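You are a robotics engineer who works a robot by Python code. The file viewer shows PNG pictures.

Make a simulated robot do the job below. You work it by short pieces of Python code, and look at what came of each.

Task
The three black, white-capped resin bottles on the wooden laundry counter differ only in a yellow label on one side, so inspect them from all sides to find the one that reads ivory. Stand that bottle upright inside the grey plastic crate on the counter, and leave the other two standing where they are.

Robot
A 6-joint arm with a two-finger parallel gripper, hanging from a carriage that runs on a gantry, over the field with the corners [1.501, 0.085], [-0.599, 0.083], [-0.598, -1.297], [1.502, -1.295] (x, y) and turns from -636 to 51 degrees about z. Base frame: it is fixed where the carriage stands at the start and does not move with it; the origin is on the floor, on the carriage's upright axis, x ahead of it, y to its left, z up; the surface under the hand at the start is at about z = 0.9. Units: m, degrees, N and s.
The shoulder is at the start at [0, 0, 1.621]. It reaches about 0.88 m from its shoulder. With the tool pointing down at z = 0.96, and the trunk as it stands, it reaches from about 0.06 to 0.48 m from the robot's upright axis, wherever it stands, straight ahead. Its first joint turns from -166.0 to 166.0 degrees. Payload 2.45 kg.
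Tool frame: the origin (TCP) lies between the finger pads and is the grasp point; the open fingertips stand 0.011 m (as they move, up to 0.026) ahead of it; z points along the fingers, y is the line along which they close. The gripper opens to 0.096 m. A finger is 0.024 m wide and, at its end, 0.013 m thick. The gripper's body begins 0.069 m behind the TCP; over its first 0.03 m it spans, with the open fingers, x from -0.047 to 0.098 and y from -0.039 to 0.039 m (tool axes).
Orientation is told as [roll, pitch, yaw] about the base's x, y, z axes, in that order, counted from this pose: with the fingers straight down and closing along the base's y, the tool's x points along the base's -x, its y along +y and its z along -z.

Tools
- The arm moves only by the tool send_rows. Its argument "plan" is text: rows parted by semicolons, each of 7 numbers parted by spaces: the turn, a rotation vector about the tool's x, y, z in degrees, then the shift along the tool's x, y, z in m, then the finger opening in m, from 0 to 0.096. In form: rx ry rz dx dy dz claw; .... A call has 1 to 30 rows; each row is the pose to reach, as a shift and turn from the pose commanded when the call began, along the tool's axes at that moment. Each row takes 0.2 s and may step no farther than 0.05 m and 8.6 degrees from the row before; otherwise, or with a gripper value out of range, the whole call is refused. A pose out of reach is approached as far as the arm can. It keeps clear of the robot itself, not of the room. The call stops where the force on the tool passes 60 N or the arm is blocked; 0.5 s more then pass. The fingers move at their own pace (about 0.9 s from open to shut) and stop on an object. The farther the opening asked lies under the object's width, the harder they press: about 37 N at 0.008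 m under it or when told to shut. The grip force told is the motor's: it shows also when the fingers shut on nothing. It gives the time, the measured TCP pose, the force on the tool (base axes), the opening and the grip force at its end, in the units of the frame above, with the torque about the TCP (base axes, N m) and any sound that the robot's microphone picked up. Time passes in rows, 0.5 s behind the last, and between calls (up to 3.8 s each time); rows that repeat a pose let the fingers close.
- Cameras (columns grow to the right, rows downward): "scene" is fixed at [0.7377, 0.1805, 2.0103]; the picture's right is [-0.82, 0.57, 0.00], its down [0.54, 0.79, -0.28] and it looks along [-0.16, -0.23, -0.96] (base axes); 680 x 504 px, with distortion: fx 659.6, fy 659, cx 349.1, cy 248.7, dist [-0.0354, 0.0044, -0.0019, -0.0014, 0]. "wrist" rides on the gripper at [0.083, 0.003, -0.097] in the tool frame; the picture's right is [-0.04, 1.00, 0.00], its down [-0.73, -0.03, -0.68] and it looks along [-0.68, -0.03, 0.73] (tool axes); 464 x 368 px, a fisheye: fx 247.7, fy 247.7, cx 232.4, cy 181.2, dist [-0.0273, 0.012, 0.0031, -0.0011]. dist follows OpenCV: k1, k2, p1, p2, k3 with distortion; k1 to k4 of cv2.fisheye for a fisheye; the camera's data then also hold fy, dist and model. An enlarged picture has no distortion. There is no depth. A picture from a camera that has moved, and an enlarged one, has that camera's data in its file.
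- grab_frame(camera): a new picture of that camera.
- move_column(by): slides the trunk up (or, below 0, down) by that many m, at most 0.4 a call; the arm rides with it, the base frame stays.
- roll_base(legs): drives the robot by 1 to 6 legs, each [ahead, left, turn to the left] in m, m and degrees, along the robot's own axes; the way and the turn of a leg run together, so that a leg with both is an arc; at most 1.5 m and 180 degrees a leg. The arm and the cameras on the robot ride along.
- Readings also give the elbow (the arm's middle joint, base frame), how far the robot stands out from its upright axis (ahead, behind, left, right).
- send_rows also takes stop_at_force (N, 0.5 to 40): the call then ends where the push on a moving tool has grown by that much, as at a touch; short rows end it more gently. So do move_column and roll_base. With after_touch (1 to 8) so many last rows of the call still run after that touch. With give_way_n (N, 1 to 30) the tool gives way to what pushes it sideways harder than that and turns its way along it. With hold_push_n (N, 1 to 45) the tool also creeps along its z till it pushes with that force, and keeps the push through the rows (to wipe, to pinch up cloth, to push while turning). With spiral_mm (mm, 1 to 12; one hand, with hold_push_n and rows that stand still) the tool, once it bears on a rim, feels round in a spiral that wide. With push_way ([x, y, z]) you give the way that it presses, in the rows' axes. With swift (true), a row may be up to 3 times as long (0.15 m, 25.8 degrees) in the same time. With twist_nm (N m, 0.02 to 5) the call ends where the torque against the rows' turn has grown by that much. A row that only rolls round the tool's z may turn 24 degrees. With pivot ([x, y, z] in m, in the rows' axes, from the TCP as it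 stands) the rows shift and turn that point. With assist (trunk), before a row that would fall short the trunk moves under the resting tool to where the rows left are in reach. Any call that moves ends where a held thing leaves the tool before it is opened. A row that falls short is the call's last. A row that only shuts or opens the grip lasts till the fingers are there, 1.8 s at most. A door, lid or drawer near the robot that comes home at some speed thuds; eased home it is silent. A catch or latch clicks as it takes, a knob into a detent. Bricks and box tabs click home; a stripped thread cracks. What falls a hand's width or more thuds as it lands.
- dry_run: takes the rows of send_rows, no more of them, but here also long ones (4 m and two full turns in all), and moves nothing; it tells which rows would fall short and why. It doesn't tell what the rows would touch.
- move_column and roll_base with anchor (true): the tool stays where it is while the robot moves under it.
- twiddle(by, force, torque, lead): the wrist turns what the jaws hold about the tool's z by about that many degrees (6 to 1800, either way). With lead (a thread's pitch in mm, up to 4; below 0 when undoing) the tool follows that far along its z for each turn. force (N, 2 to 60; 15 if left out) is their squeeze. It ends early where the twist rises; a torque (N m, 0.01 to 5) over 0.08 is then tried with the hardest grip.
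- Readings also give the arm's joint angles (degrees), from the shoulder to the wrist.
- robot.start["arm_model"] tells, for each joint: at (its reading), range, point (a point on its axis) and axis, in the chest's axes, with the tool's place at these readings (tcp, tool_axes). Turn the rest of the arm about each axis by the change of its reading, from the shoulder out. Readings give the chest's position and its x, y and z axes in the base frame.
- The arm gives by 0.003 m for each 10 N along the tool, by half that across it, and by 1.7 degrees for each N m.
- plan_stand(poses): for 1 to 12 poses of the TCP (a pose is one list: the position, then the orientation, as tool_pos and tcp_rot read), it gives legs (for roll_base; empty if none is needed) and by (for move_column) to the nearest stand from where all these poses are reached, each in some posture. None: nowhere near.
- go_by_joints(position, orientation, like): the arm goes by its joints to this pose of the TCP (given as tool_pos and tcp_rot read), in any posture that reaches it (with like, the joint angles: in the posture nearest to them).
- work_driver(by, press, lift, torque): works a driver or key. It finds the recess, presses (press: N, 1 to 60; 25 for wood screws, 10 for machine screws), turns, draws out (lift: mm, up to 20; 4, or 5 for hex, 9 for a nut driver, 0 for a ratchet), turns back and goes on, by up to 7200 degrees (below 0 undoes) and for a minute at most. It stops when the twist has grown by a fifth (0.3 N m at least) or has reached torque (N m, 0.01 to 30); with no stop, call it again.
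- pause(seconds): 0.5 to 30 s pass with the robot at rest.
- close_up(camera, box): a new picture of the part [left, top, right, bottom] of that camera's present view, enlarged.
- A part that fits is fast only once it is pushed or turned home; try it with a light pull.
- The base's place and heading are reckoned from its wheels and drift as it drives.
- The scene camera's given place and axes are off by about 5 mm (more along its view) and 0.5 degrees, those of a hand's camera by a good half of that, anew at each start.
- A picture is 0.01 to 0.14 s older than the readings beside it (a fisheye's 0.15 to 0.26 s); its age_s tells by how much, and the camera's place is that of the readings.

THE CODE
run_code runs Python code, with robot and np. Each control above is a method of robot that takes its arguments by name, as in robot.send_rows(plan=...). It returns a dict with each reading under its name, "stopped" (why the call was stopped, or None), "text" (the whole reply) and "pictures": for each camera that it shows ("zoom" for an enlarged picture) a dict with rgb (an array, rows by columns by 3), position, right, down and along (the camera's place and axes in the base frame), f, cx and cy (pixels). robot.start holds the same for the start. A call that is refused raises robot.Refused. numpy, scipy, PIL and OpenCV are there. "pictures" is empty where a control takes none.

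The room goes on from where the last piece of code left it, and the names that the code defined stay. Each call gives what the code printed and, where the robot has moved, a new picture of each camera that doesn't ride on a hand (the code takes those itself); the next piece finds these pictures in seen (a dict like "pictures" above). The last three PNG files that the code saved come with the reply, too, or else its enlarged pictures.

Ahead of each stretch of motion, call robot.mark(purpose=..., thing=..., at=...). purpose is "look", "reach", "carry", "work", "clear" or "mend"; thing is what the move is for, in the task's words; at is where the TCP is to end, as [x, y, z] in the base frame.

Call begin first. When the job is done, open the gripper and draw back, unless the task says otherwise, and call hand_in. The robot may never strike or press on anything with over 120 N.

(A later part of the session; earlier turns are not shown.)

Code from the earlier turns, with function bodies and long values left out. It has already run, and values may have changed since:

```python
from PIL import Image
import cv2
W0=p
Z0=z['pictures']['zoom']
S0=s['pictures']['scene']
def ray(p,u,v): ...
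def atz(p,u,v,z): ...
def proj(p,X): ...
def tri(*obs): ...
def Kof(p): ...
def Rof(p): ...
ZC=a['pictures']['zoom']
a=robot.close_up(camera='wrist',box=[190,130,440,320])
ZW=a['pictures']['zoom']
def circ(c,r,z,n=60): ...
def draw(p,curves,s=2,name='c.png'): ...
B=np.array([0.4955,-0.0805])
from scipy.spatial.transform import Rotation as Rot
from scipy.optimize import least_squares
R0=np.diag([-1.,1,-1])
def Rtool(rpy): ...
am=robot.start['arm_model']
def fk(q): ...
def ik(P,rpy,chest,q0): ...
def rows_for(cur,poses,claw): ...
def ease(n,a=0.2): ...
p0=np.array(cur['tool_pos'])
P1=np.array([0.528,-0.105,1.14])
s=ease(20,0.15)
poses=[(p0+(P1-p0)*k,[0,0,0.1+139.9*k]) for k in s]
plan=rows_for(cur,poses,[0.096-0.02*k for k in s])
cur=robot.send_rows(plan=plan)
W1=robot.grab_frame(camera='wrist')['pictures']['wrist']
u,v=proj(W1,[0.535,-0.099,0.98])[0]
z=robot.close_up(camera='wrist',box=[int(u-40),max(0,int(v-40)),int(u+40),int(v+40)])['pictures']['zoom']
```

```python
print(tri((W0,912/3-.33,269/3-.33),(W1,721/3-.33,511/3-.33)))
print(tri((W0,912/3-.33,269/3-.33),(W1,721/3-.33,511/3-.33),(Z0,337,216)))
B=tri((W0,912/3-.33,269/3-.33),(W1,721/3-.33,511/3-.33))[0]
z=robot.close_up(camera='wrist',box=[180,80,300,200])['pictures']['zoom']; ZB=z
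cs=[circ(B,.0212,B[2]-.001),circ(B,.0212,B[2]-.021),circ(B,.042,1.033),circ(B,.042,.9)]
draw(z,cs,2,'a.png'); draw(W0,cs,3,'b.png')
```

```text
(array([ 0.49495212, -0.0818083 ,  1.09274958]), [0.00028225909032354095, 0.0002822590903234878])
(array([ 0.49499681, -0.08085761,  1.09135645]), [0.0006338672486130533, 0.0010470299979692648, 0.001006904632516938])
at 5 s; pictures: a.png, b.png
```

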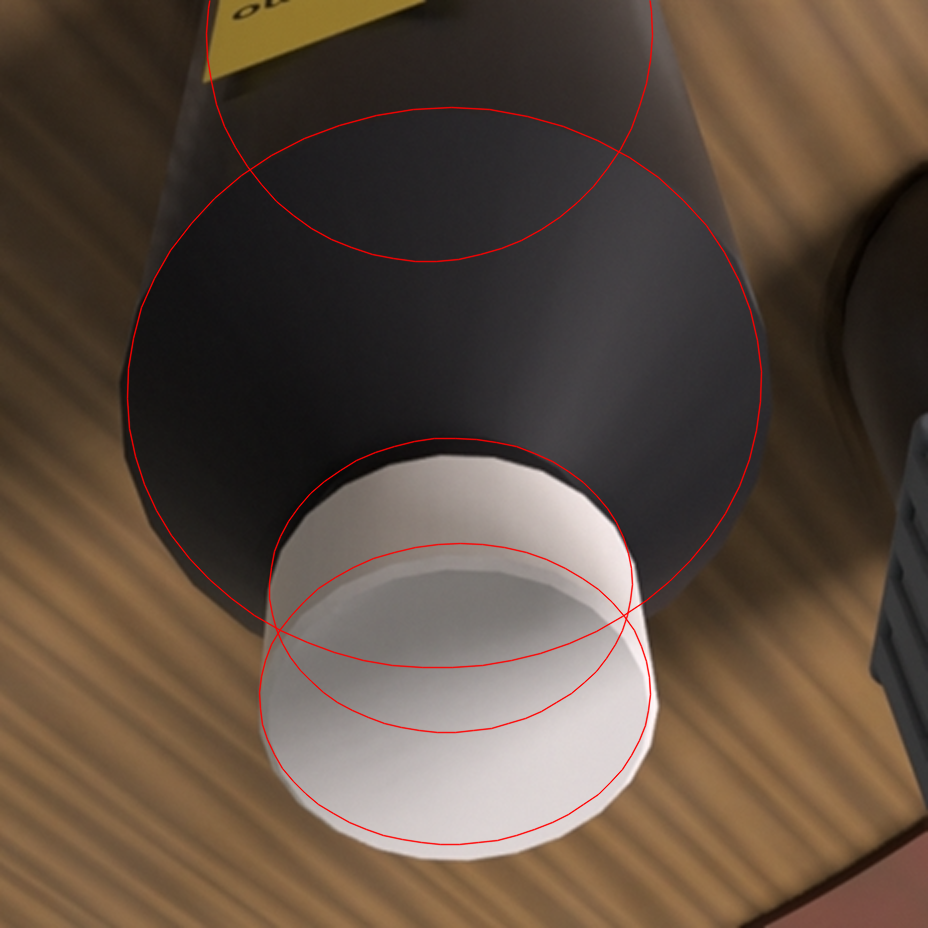

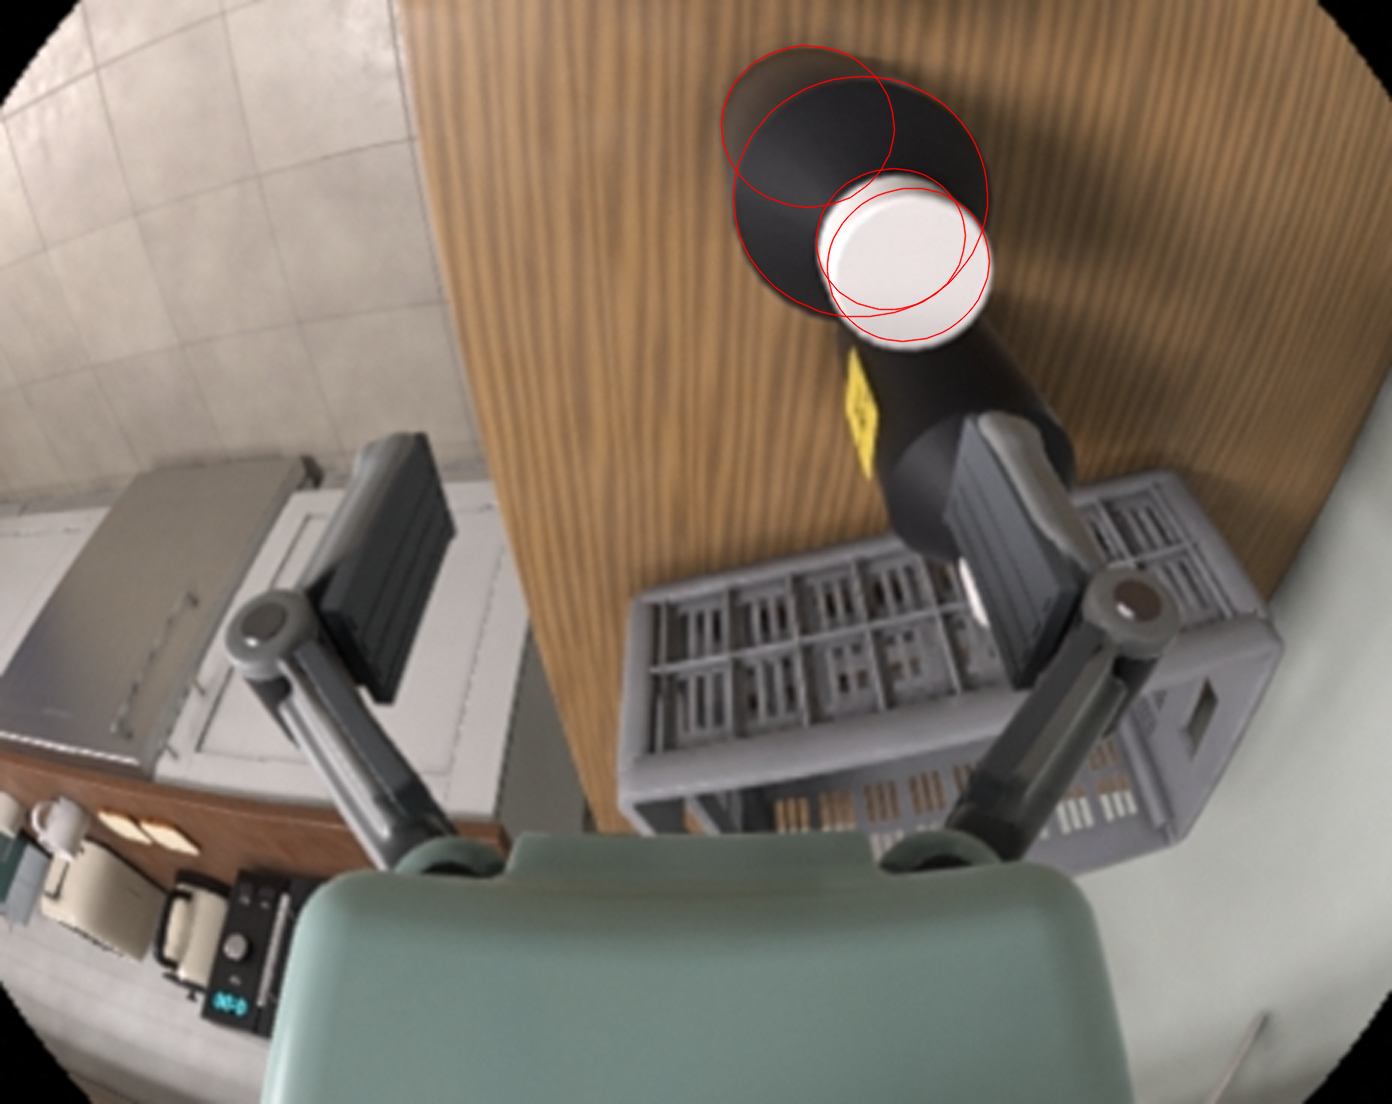

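```python
G=np.array([0.495,-0.0815,1.092])
def bez(ctrl,s):
    out=[]
    for t in s:
        c=[np.array(x,float) for x in ctrl]
        while len(c)>1: c=[a*(1-t)+b*t for a,b in zip(c[:-1],c[1:])]
        out.append(c[0])
    return out
s=ease(7,0.3)
pts=bez([cur['tool_pos'],[G[0],G[1],1.128],G],s)
poses=[(p,[0,0,140]) for p in pts]+[(G,[0,0,140])]
plan=rows_for(cur,poses,[0.076-0.012*k for k in s]+[0.0])
robot.mark(purpose='reach',thing='ivory resin bottle',at=G.tolist())
cur=robot.send_rows(plan=plan); print(cur['text'])
W2=robot.grab_frame(camera='wrist')['pictures']['wrist']
Image.fromarray(W2['rgb']).resize((1392,1104),Image.LANCZOS).save('a.png')
```

```text
t: 7.5
tool_pos: [0.496, -0.0821, 1.0933]
tcp_rot: [0.0, 0.2, 140.5]
contact_force: [-0.7, -1.1, 5.1]
moment: [-0.02, 0.01, 0.14]
opening: 0.044
finger_force: 34.9
joint angles: [9.3, 27.4, 0.0, 67.9, -0.1, -95.2, -149.8]
elbow: [0.1915, -0.0342, 1.3243]
joints allow a turn about the tool's z of: [320.0, -20.0]
trunk travel left (down, up): [-0.575, 0.027]
robot x, y, heading: [0.0019, 0.0003, 0.1]
stands out: [0.583, 0.094, 0.112, 0.162]
chest position: [0.0019, 0.0004, 1.6209]
chest axes: [[1.0, 0.0, 0.0002], [0.0, 1.0, -0.0001], [-0.0002, 0.0001, 1.0]]
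at 8 s; pictures: scene, a.png
```

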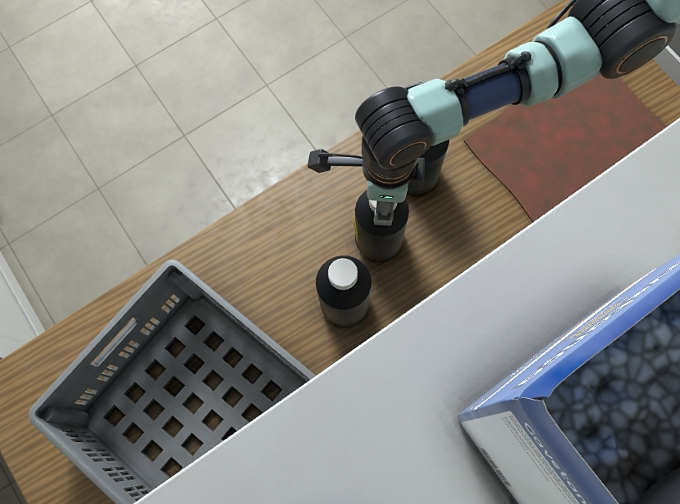

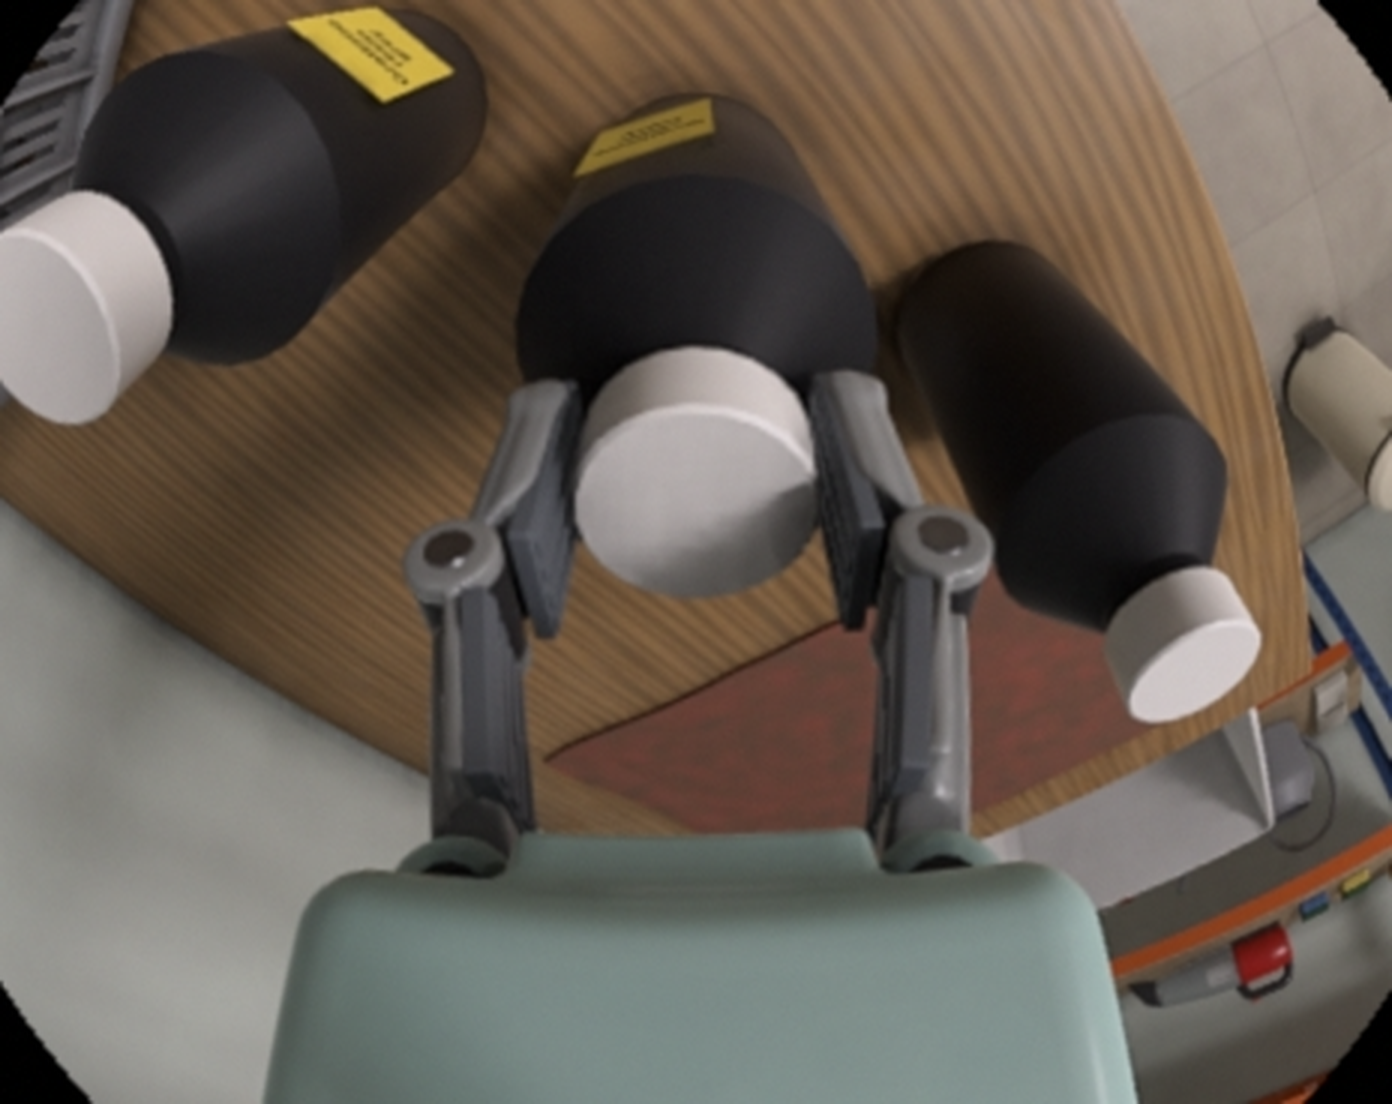

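```python
cmd={'tool_pos':G,'tcp_rot':[0,0,140]}
L=np.array([0.595,-0.138,1.305])
s=ease(14,0.3)
pts=bez([G,G+[0,0,0.09],[0.545,-0.125,1.24],L],s)
print([round(float(np.hypot(p[0]-0.611,p[1]+0.02)),3) for p in pts])
plan=rows_for(cmd,[(p,[0,0,140]) for p in pts],0.0)
d=robot.dry_run(plan=plan)['text']; print(d)
if d.startswith('every row'):
    robot.mark(purpose='carry',thing='ivory resin bottle',at=L.tolist())
    cur=robot.send_rows(plan=plan); print(cur['text'])
    W3=robot.grab_frame(camera='wrist')['pictures']['wrist']
    Image.fromarray(W3['rgb']).resize((1392,1104),Image.LANCZOS).save('a.png')
```

```text
[0.131, 0.131, 0.13, 0.129, 0.126, 0.123, 0.12, 0.118, 0.116, 0.116, 0.117, 0.118, 0.119, 0.119]
every row is in reach
t: 9.3
tool_pos: [0.5124, -0.0955, 1.1796]
tcp_rot: [-0.5, 0.3, 140.2]
contact_force: [0.8, 0.1, 0.5]
moment: [0.03, 0.06, 0.04]
opening: 0.0002
finger_force: 26.7
joint angles: [10.5, 32.1, 0.0, 76.3, 0.2, -108.0, -150.5]
elbow: [0.2166, -0.0391, 1.3433]
joints allow a turn about the tool's z of: [320.0, -20.0]
trunk travel left (down, up): [-0.575, 0.027]
robot x, y, heading: [0.0019, 0.0003, 0.1]
stands out: [0.599, 0.094, 0.112, 0.176]
chest position: [0.002, 0.0004, 1.621]
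chest axes: [[1.0, 0.0, 0.0005], [0.0, 1.0, -0.0002], [-0.0005, 0.0002, 1.0]]
stopped in row 7: the held thing left the tool; the commanded pose is now the measured one
at 9 s; pictures: scene, a.png
```

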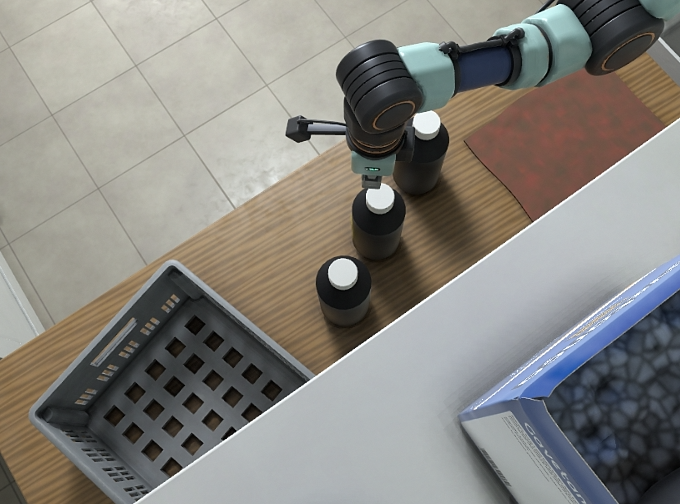

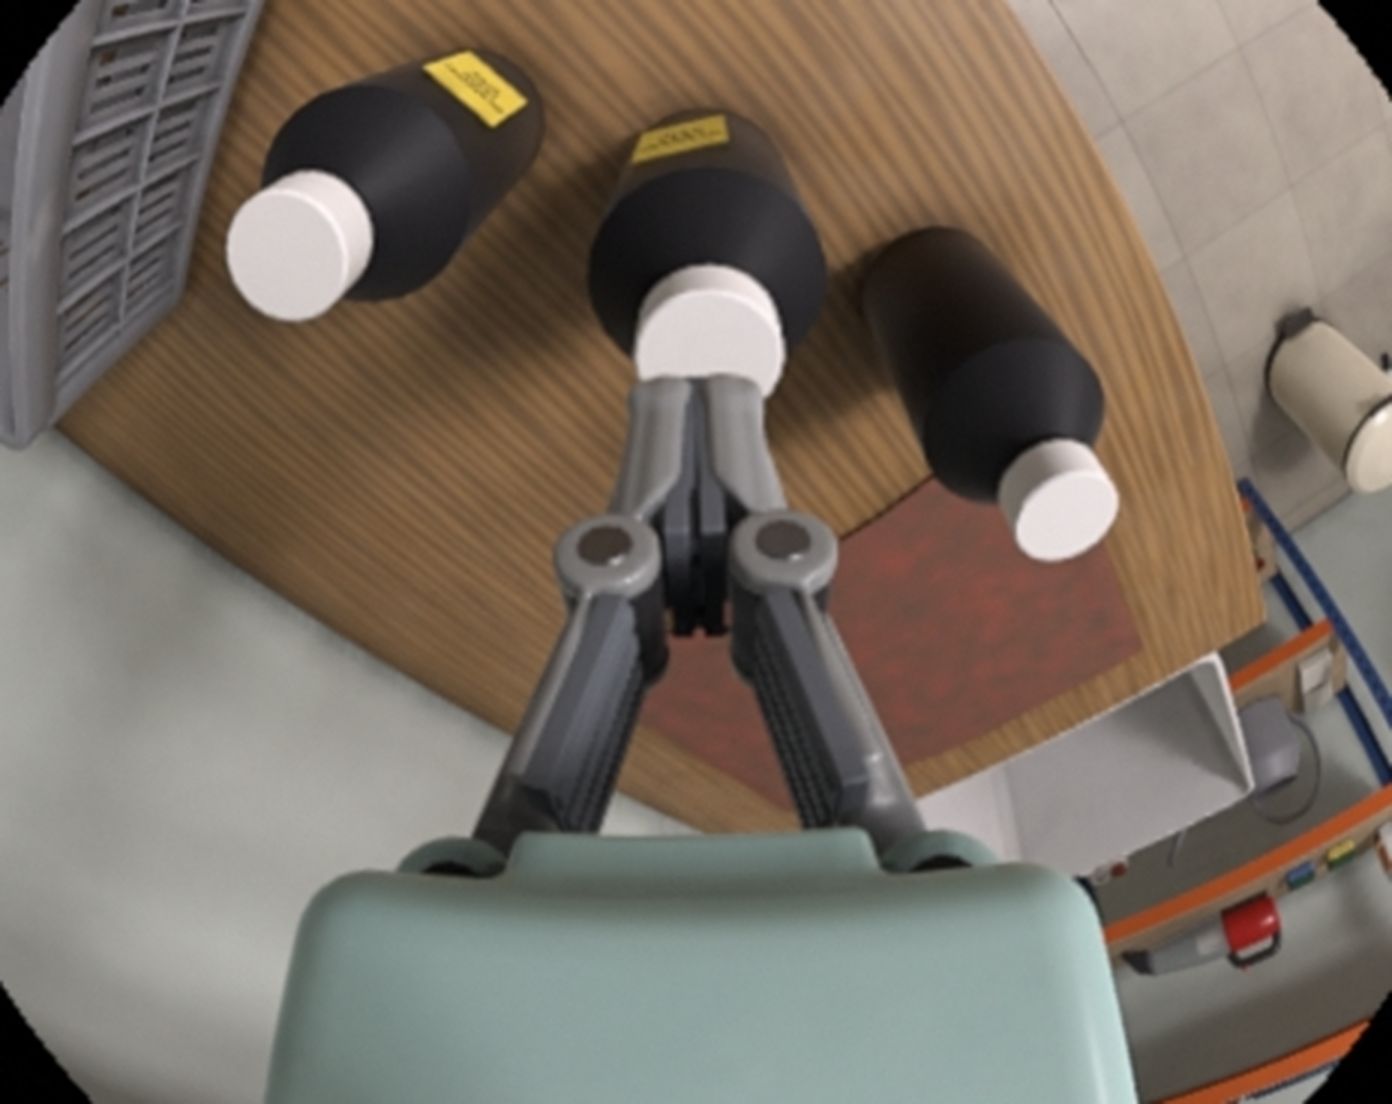

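```python
def intool(p,u,v,tp,rpy,xt):
    R=Rtool(rpy);o=R.T@(p['position']-np.array(tp));d=R.T@ray(p,u,v);return (o+d*(xt-o[0])/d[0]).round(4)
tp2=[0.496,-0.0821,1.0933];r2=[0,0.2,140.5]
for n,(u,v),xt in (('L tip in',(577,383),.012),('L tip out',(515,392),.012),('R tip in',(812,374),.012),('L pad top near',(530,548),.012),('R pad top near',(862,527),.012),('L pad top far',(558,632),-.012),('R pad top far',(842,625),-.012)):
    print(n,intool(W2,u/3-.33,v/3-.33,tp2,r2,xt))
print('closed tip',intool(W3,697/3,378/3,cur['tool_pos'],cur['tcp_rot'],.012))
print('open tip',intool(W0,425/3,435/3,robot.start['tool_pos'],robot.start['tcp_rot'],.012),intool(W0,968/3,417/3,robot.start['tool_pos'],robot.start['tcp_rot'],.012))
print('76 tip',intool(W1,488/3,408/3,[0.5281,-0.1052,1.1401],[0.2,0.1,139.9],.012),intool(W1,905/3,393/3,[0.5281,-0.1052,1.1401],[0.2,0.1,139.9],.012))
Image.fromarray(W2['rgb'][90:230,120:345]).resize((1350,840),Image.LANCZOS).save('a.png')
z=robot.close_up(camera='wrist',box=[310,100,390,195])['pictures']['zoom']; ZN=z
Image.fromarray(z['rgb']).resize((928,928),Image.LANCZOS).save('b.png')
z=robot.close_up(camera='scene',box=[290,90,480,340])['pictures']['zoom']; Z3=z
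Image.fromarray(z['rgb']).resize((1360,1014),Image.LANCZOS).save('c.png')
```

```text
L tip in [ 0.012  -0.0222  0.0256]
L tip out [ 0.012  -0.0342  0.0237]
R tip in [0.012  0.0227 0.0259]
L pad top near [ 0.012  -0.0231 -0.0206]
R pad top near [ 0.012   0.0247 -0.0182]
L pad top far [-0.012  -0.0239 -0.0159]
R pad top far [-0.012   0.0243 -0.016 ]
closed tip [ 0.012  -0.0006  0.0254]
open tip [ 0.012  -0.0464  0.0092] [0.012  0.0506 0.0091]
76 tip [ 0.012  -0.0396  0.0175] [0.012  0.0384 0.018 ]
at 9 s; pictures: a.png, b.png, c.png
```

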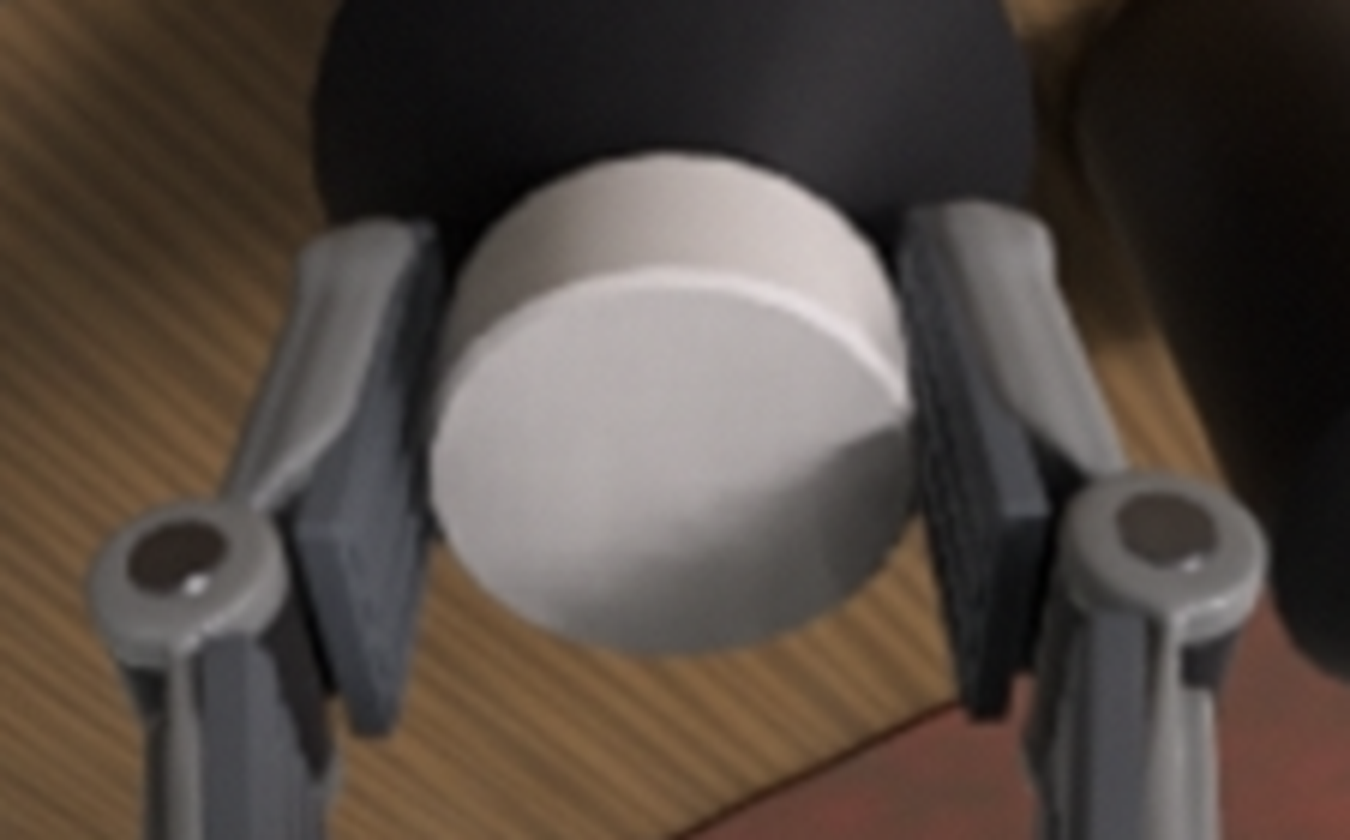

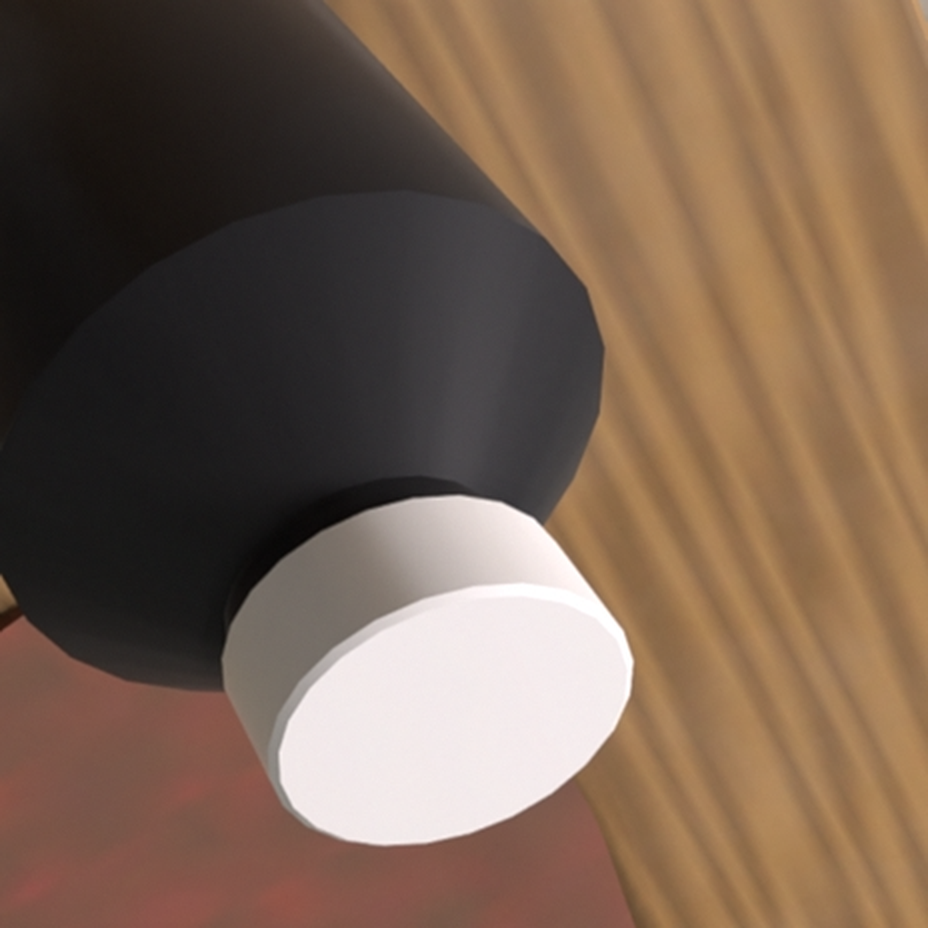

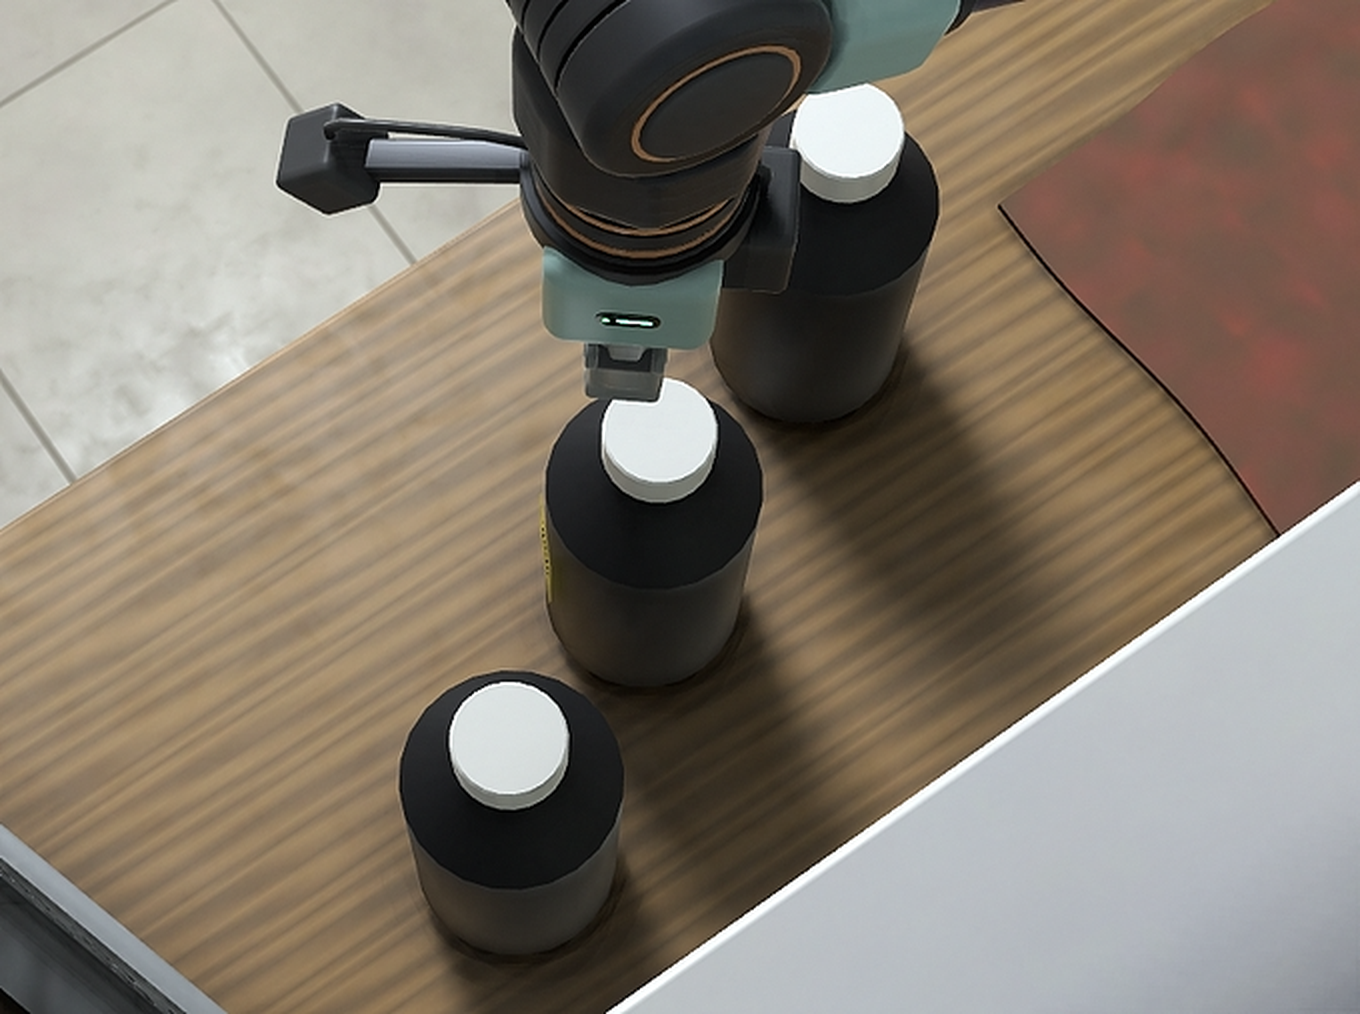

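```python
def fitcirc(obs,x0,fix=None):
    # obs: list of (pic,[(u,v)...]) on one level circle
    def f(x):
        x=x.copy()
        if fix:
            for k,v in fix.items(): x[k]=v
        return np.array([np.hypot(*(atz(p,u,v,x[2])[:2]-x[:2]))-x[3] for p,pts in obs for u,v in pts])
    s=least_squares(f,np.array(x0,float)); x=s.x
    if fix:
        for k,v in fix.items(): x[k]=v
    return x.round(4),np.abs(s.fun).max().round(4)
h=lambda L,k=2:[(u/k-.25,v/k-.25) for u,v in L]
top=h([(633,662),(572,594),(527,583),(428,596),(375,615),(288,688),(269,765),(343,839),(390,846),(490,824),(586,761),(630,695)])
c1,e=fitcirc([(ZN,top)],[0.368,-0.143,1.093,0.0215],{2:1.093}); print(c1,e)
print('cap bottom',fitcirc([(ZN,h([(228,625),(258,578),(300,541),(350,512),(412,496),(462,495),(505,502),(537,520)]))],[0,0,1.07,0],{0:c1[0],1:c1[1],3:c1[3]}))
print('neck base',fitcirc([(ZN,h([(232,595),(250,560),(285,525),(330,495),(380,478),(425,475),(458,484)]))],[0,0,1.066,.019],{0:c1[0],1:c1[1]}))
print('shoulder',fitcirc([(ZN,h([(3,450),(70,335),(150,268),(240,218),(325,195),(405,190),(485,202),(547,238),(588,288),(604,350),(600,415),(575,480),(65,655),(130,680)]))],[0,0,1.033,.042],{0:c1[0],1:c1[1]}))
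z=robot.close_up(camera='wrist',box=[190,50,280,140])['pictures']['zoom']; ZM=z
d=atz(Z3,660/2,432/2,1.092)-atz(Z0,337,216,1.092); print(d)
B2=np.array([0.495,-0.0815,1.094])+d
draw(ZM,[circ(B2,.0216,1.093),circ(B2,.0216,1.074),circ(B2,.0427,1.034)],2,'a.png')
```

```text
[ 0.3719 -0.1418  1.093   0.0208] 0.0004
cap bottom (array([ 0.3719, -0.1418,  1.0749,  0.0208]), np.float64(0.0003))
neck base (array([ 0.3719, -0.1418,  1.0667,  0.0176]), np.float64(0.0004))
shoulder (array([ 0.3719, -0.1418,  1.0368,  0.0415]), np.float64(0.0004))
[ 0.0042396  -0.00292599  0.        ]
at 9 s; pictures: a.png
```

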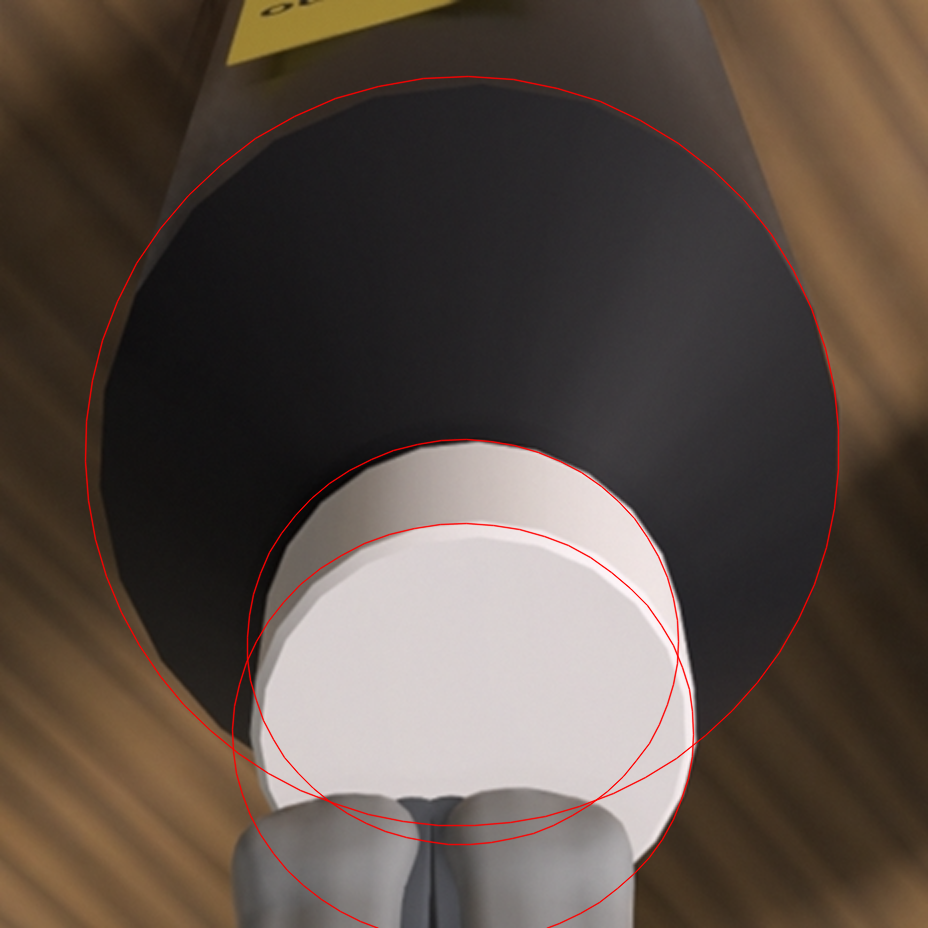

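```python
G=np.array([0.4988,-0.0848,1.0975])
s=ease(8,0.35)
pts=bez([cur['tool_pos'],[G[0],G[1],1.15],G],s)
poses=[(p,[0,0,140]) for p in pts]+[(G,[0,0,140])]
plan=rows_for(cur,poses,[0.064]*8+[0.0])
robot.mark(purpose='mend',thing='ivory resin bottle',at=G.tolist())
cur=robot.send_rows(plan=plan); print(cur['text'])
W4=robot.grab_frame(camera='wrist')['pictures']['wrist']
Z4=robot.close_up(camera='wrist',box=[170,95,295,220])['pictures']['zoom']
Image.fromarray(Z4['rgb']).resize((928,928),Image.LANCZOS).save('a.png')
```

```text
t: 12.3
tool_pos: [0.4978, -0.0826, 1.0975]
tcp_rot: [0.1, -0.2, 140.0]
contact_force: [-0.6, -2.1, 0.1]
moment: [-0.02, -0.03, 0.01]
opening: 0.0409
finger_force: 36.2
joint angles: [9.5, 28.1, 0.0, 67.4, 0.0, -95.7, -149.6]
elbow: [0.1961, -0.0352, 1.3239]
joints allow a turn about the tool's z of: [320.0, -20.0]
trunk travel left (down, up): [-0.575, 0.027]
robot x, y, heading: [0.0019, 0.0003, 0.1]
stands out: [0.585, 0.094, 0.112, 0.165]
chest position: [0.0016, 0.0003, 1.6209]
chest axes: [[1.0, 0.0, -0.0001], [0.0, 1.0, -0.0002], [0.0001, 0.0002, 1.0]]
at 12 s; pictures: scene, a.png
```

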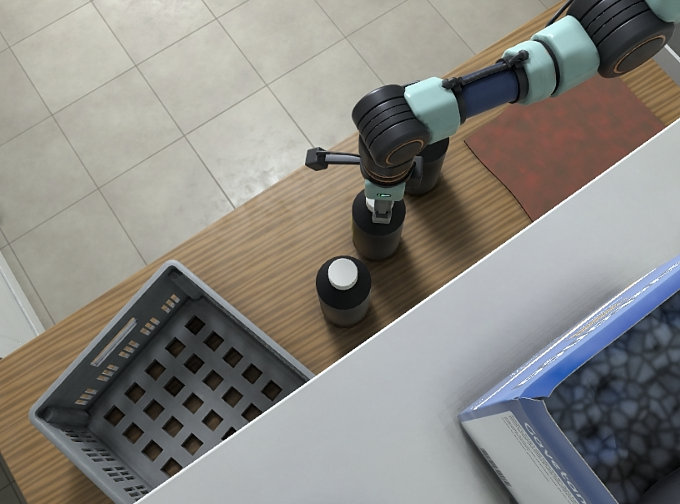

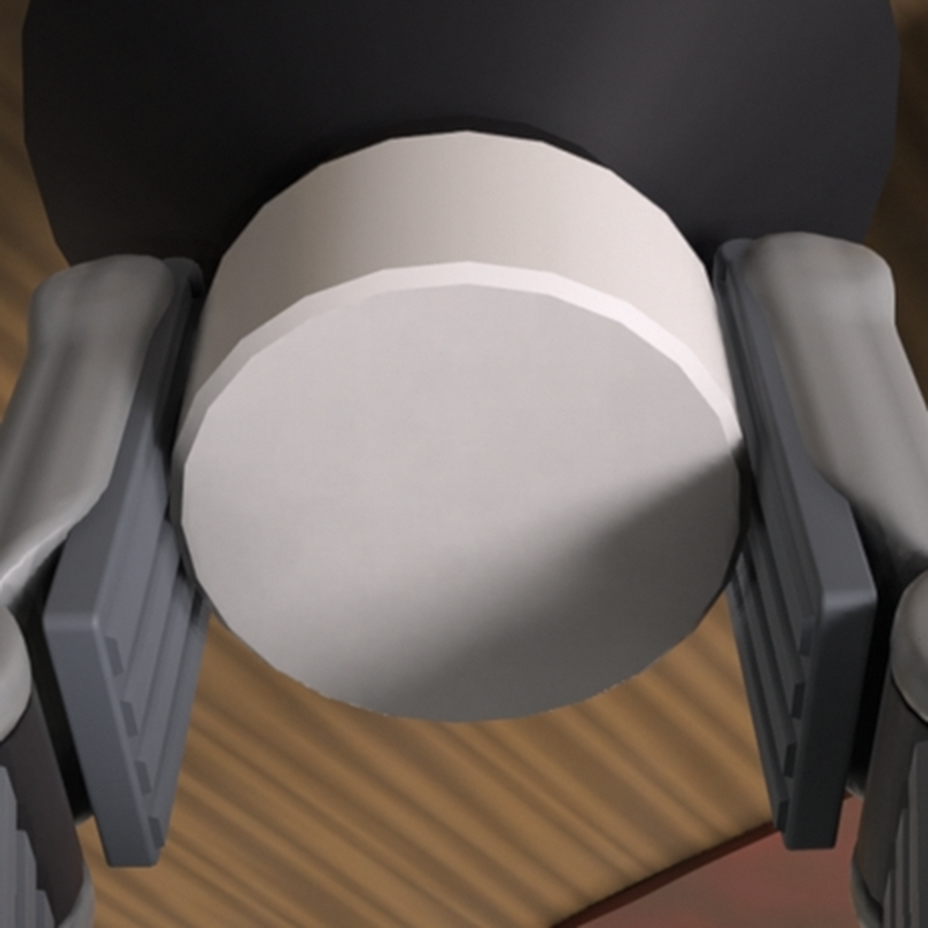

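```python
cmd={'tool_pos':G,'tcp_rot':[0,0,140]}
T=G+[0,0,0.015]
plan=rows_for(cmd,[(G+[0,0,d],[0,0,140]) for d in (0.002,0.006,0.011,0.015)],0.0)
robot.mark(purpose='carry',thing='ivory resin bottle',at=T.tolist())
cur=robot.send_rows(plan=plan); print(cur['text'])
Z5=robot.close_up(camera='wrist',box=[170,95,295,220])['pictures']['zoom']
Image.fromarray(np.hstack([Z4['rgb'],Z5['rgb']])).resize((1392,696),Image.LANCZOS).save('a.png')
```

```text
t: 14.3
tool_pos: [0.4973, -0.0831, 1.1126]
tcp_rot: [0.1, -0.3, 140.1]
contact_force: [0.1, 0.9, -10.8]
moment: [0.01, 0.05, 0.0]
opening: 0.0409
finger_force: 36.5
joint angles: [9.6, 28.2, 0.0, 70.1, 0.1, -98.6, -149.6]
elbow: [0.1944, -0.0324, 1.3279]
joints allow a turn about the tool's z of: [320.0, -20.0]
trunk travel left (down, up): [-0.575, 0.027]
robot x, y, heading: [0.0019, 0.0003, 0.1]
stands out: [0.585, 0.094, 0.112, 0.165]
chest position: [0.0013, 0.0005, 1.6209]
chest axes: [[1.0, 0.0, -0.0007], [0.0, 1.0, 0.0001], [0.0007, -0.0001, 1.0]]
at 14 s; pictures: scene, a.png
```

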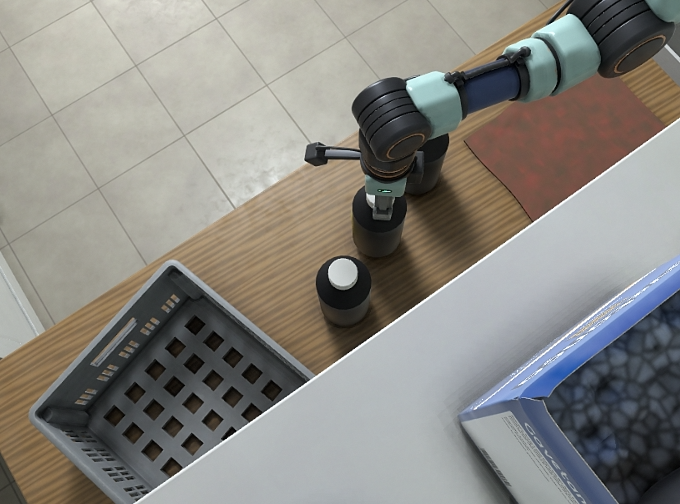

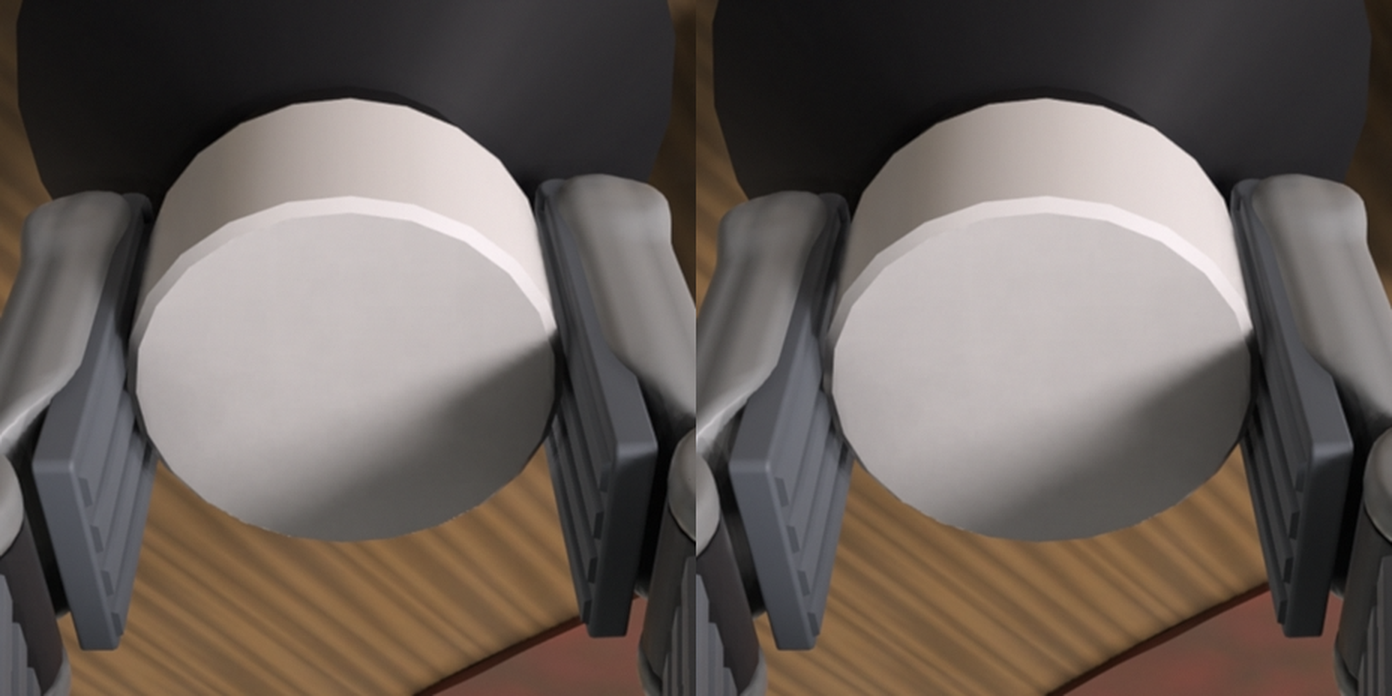

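```python
cmd={'tool_pos':T,'tcp_rot':[0,0,140]}
L=np.array([0.595,-0.138,1.305])
s=ease(14,0.25)
pts=bez([T,T+[0,0,0.08],[0.547,-0.125,1.243],L],s)
plan=rows_for(cmd,[(p,[0,0,140]) for p in pts],0.0)
d=robot.dry_run(plan=plan)['text']; print(d)
if d.startswith('every row'):
    robot.mark(purpose='carry',thing='ivory resin bottle',at=L.tolist())
    cur=robot.send_rows(plan=plan); print(cur['text'])
    Z6=robot.close_up(camera='wrist',box=[170,95,295,220])['pictures']['zoom']
    Image.fromarray(np.hstack([Z5['rgb'],Z6['rgb']])).resize((1392,696),Image.LANCZOS).save('b.png')
    W6=robot.grab_frame(camera='wrist')['pictures']['wrist']
    Image.fromarray(W6['rgb']).resize((1392,1104),Image.LANCZOS).save('a.png')
```

```text
every row is in reach
t: 17.6
tool_pos: [0.5949, -0.1376, 1.3032]
tcp_rot: [0.1, -0.3, 140.1]
contact_force: [-0.6, -0.3, -11.0]
moment: [0.04, 0.01, 0.0]
opening: 0.0409
finger_force: 35.9
joint angles: [13.0, 56.3, 0.0, 53.9, 0.1, -110.4, -153.1]
elbow: [0.3055, -0.0726, 1.4553]
joints allow a turn about the tool's z of: [320.0, -20.0]
trunk travel left (down, up): [-0.575, 0.027]
robot x, y, heading: [0.0019, 0.0003, 0.1]
stands out: [0.683, 0.094, 0.112, 0.219]
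chest position: [0.0012, 0.0006, 1.6209]
chest axes: [[1.0, 0.0, -0.0007], [0.0, 1.0, 0.0002], [0.0007, -0.0002, 1.0]]
at 18 s; pictures: scene, b.png, a.png
```

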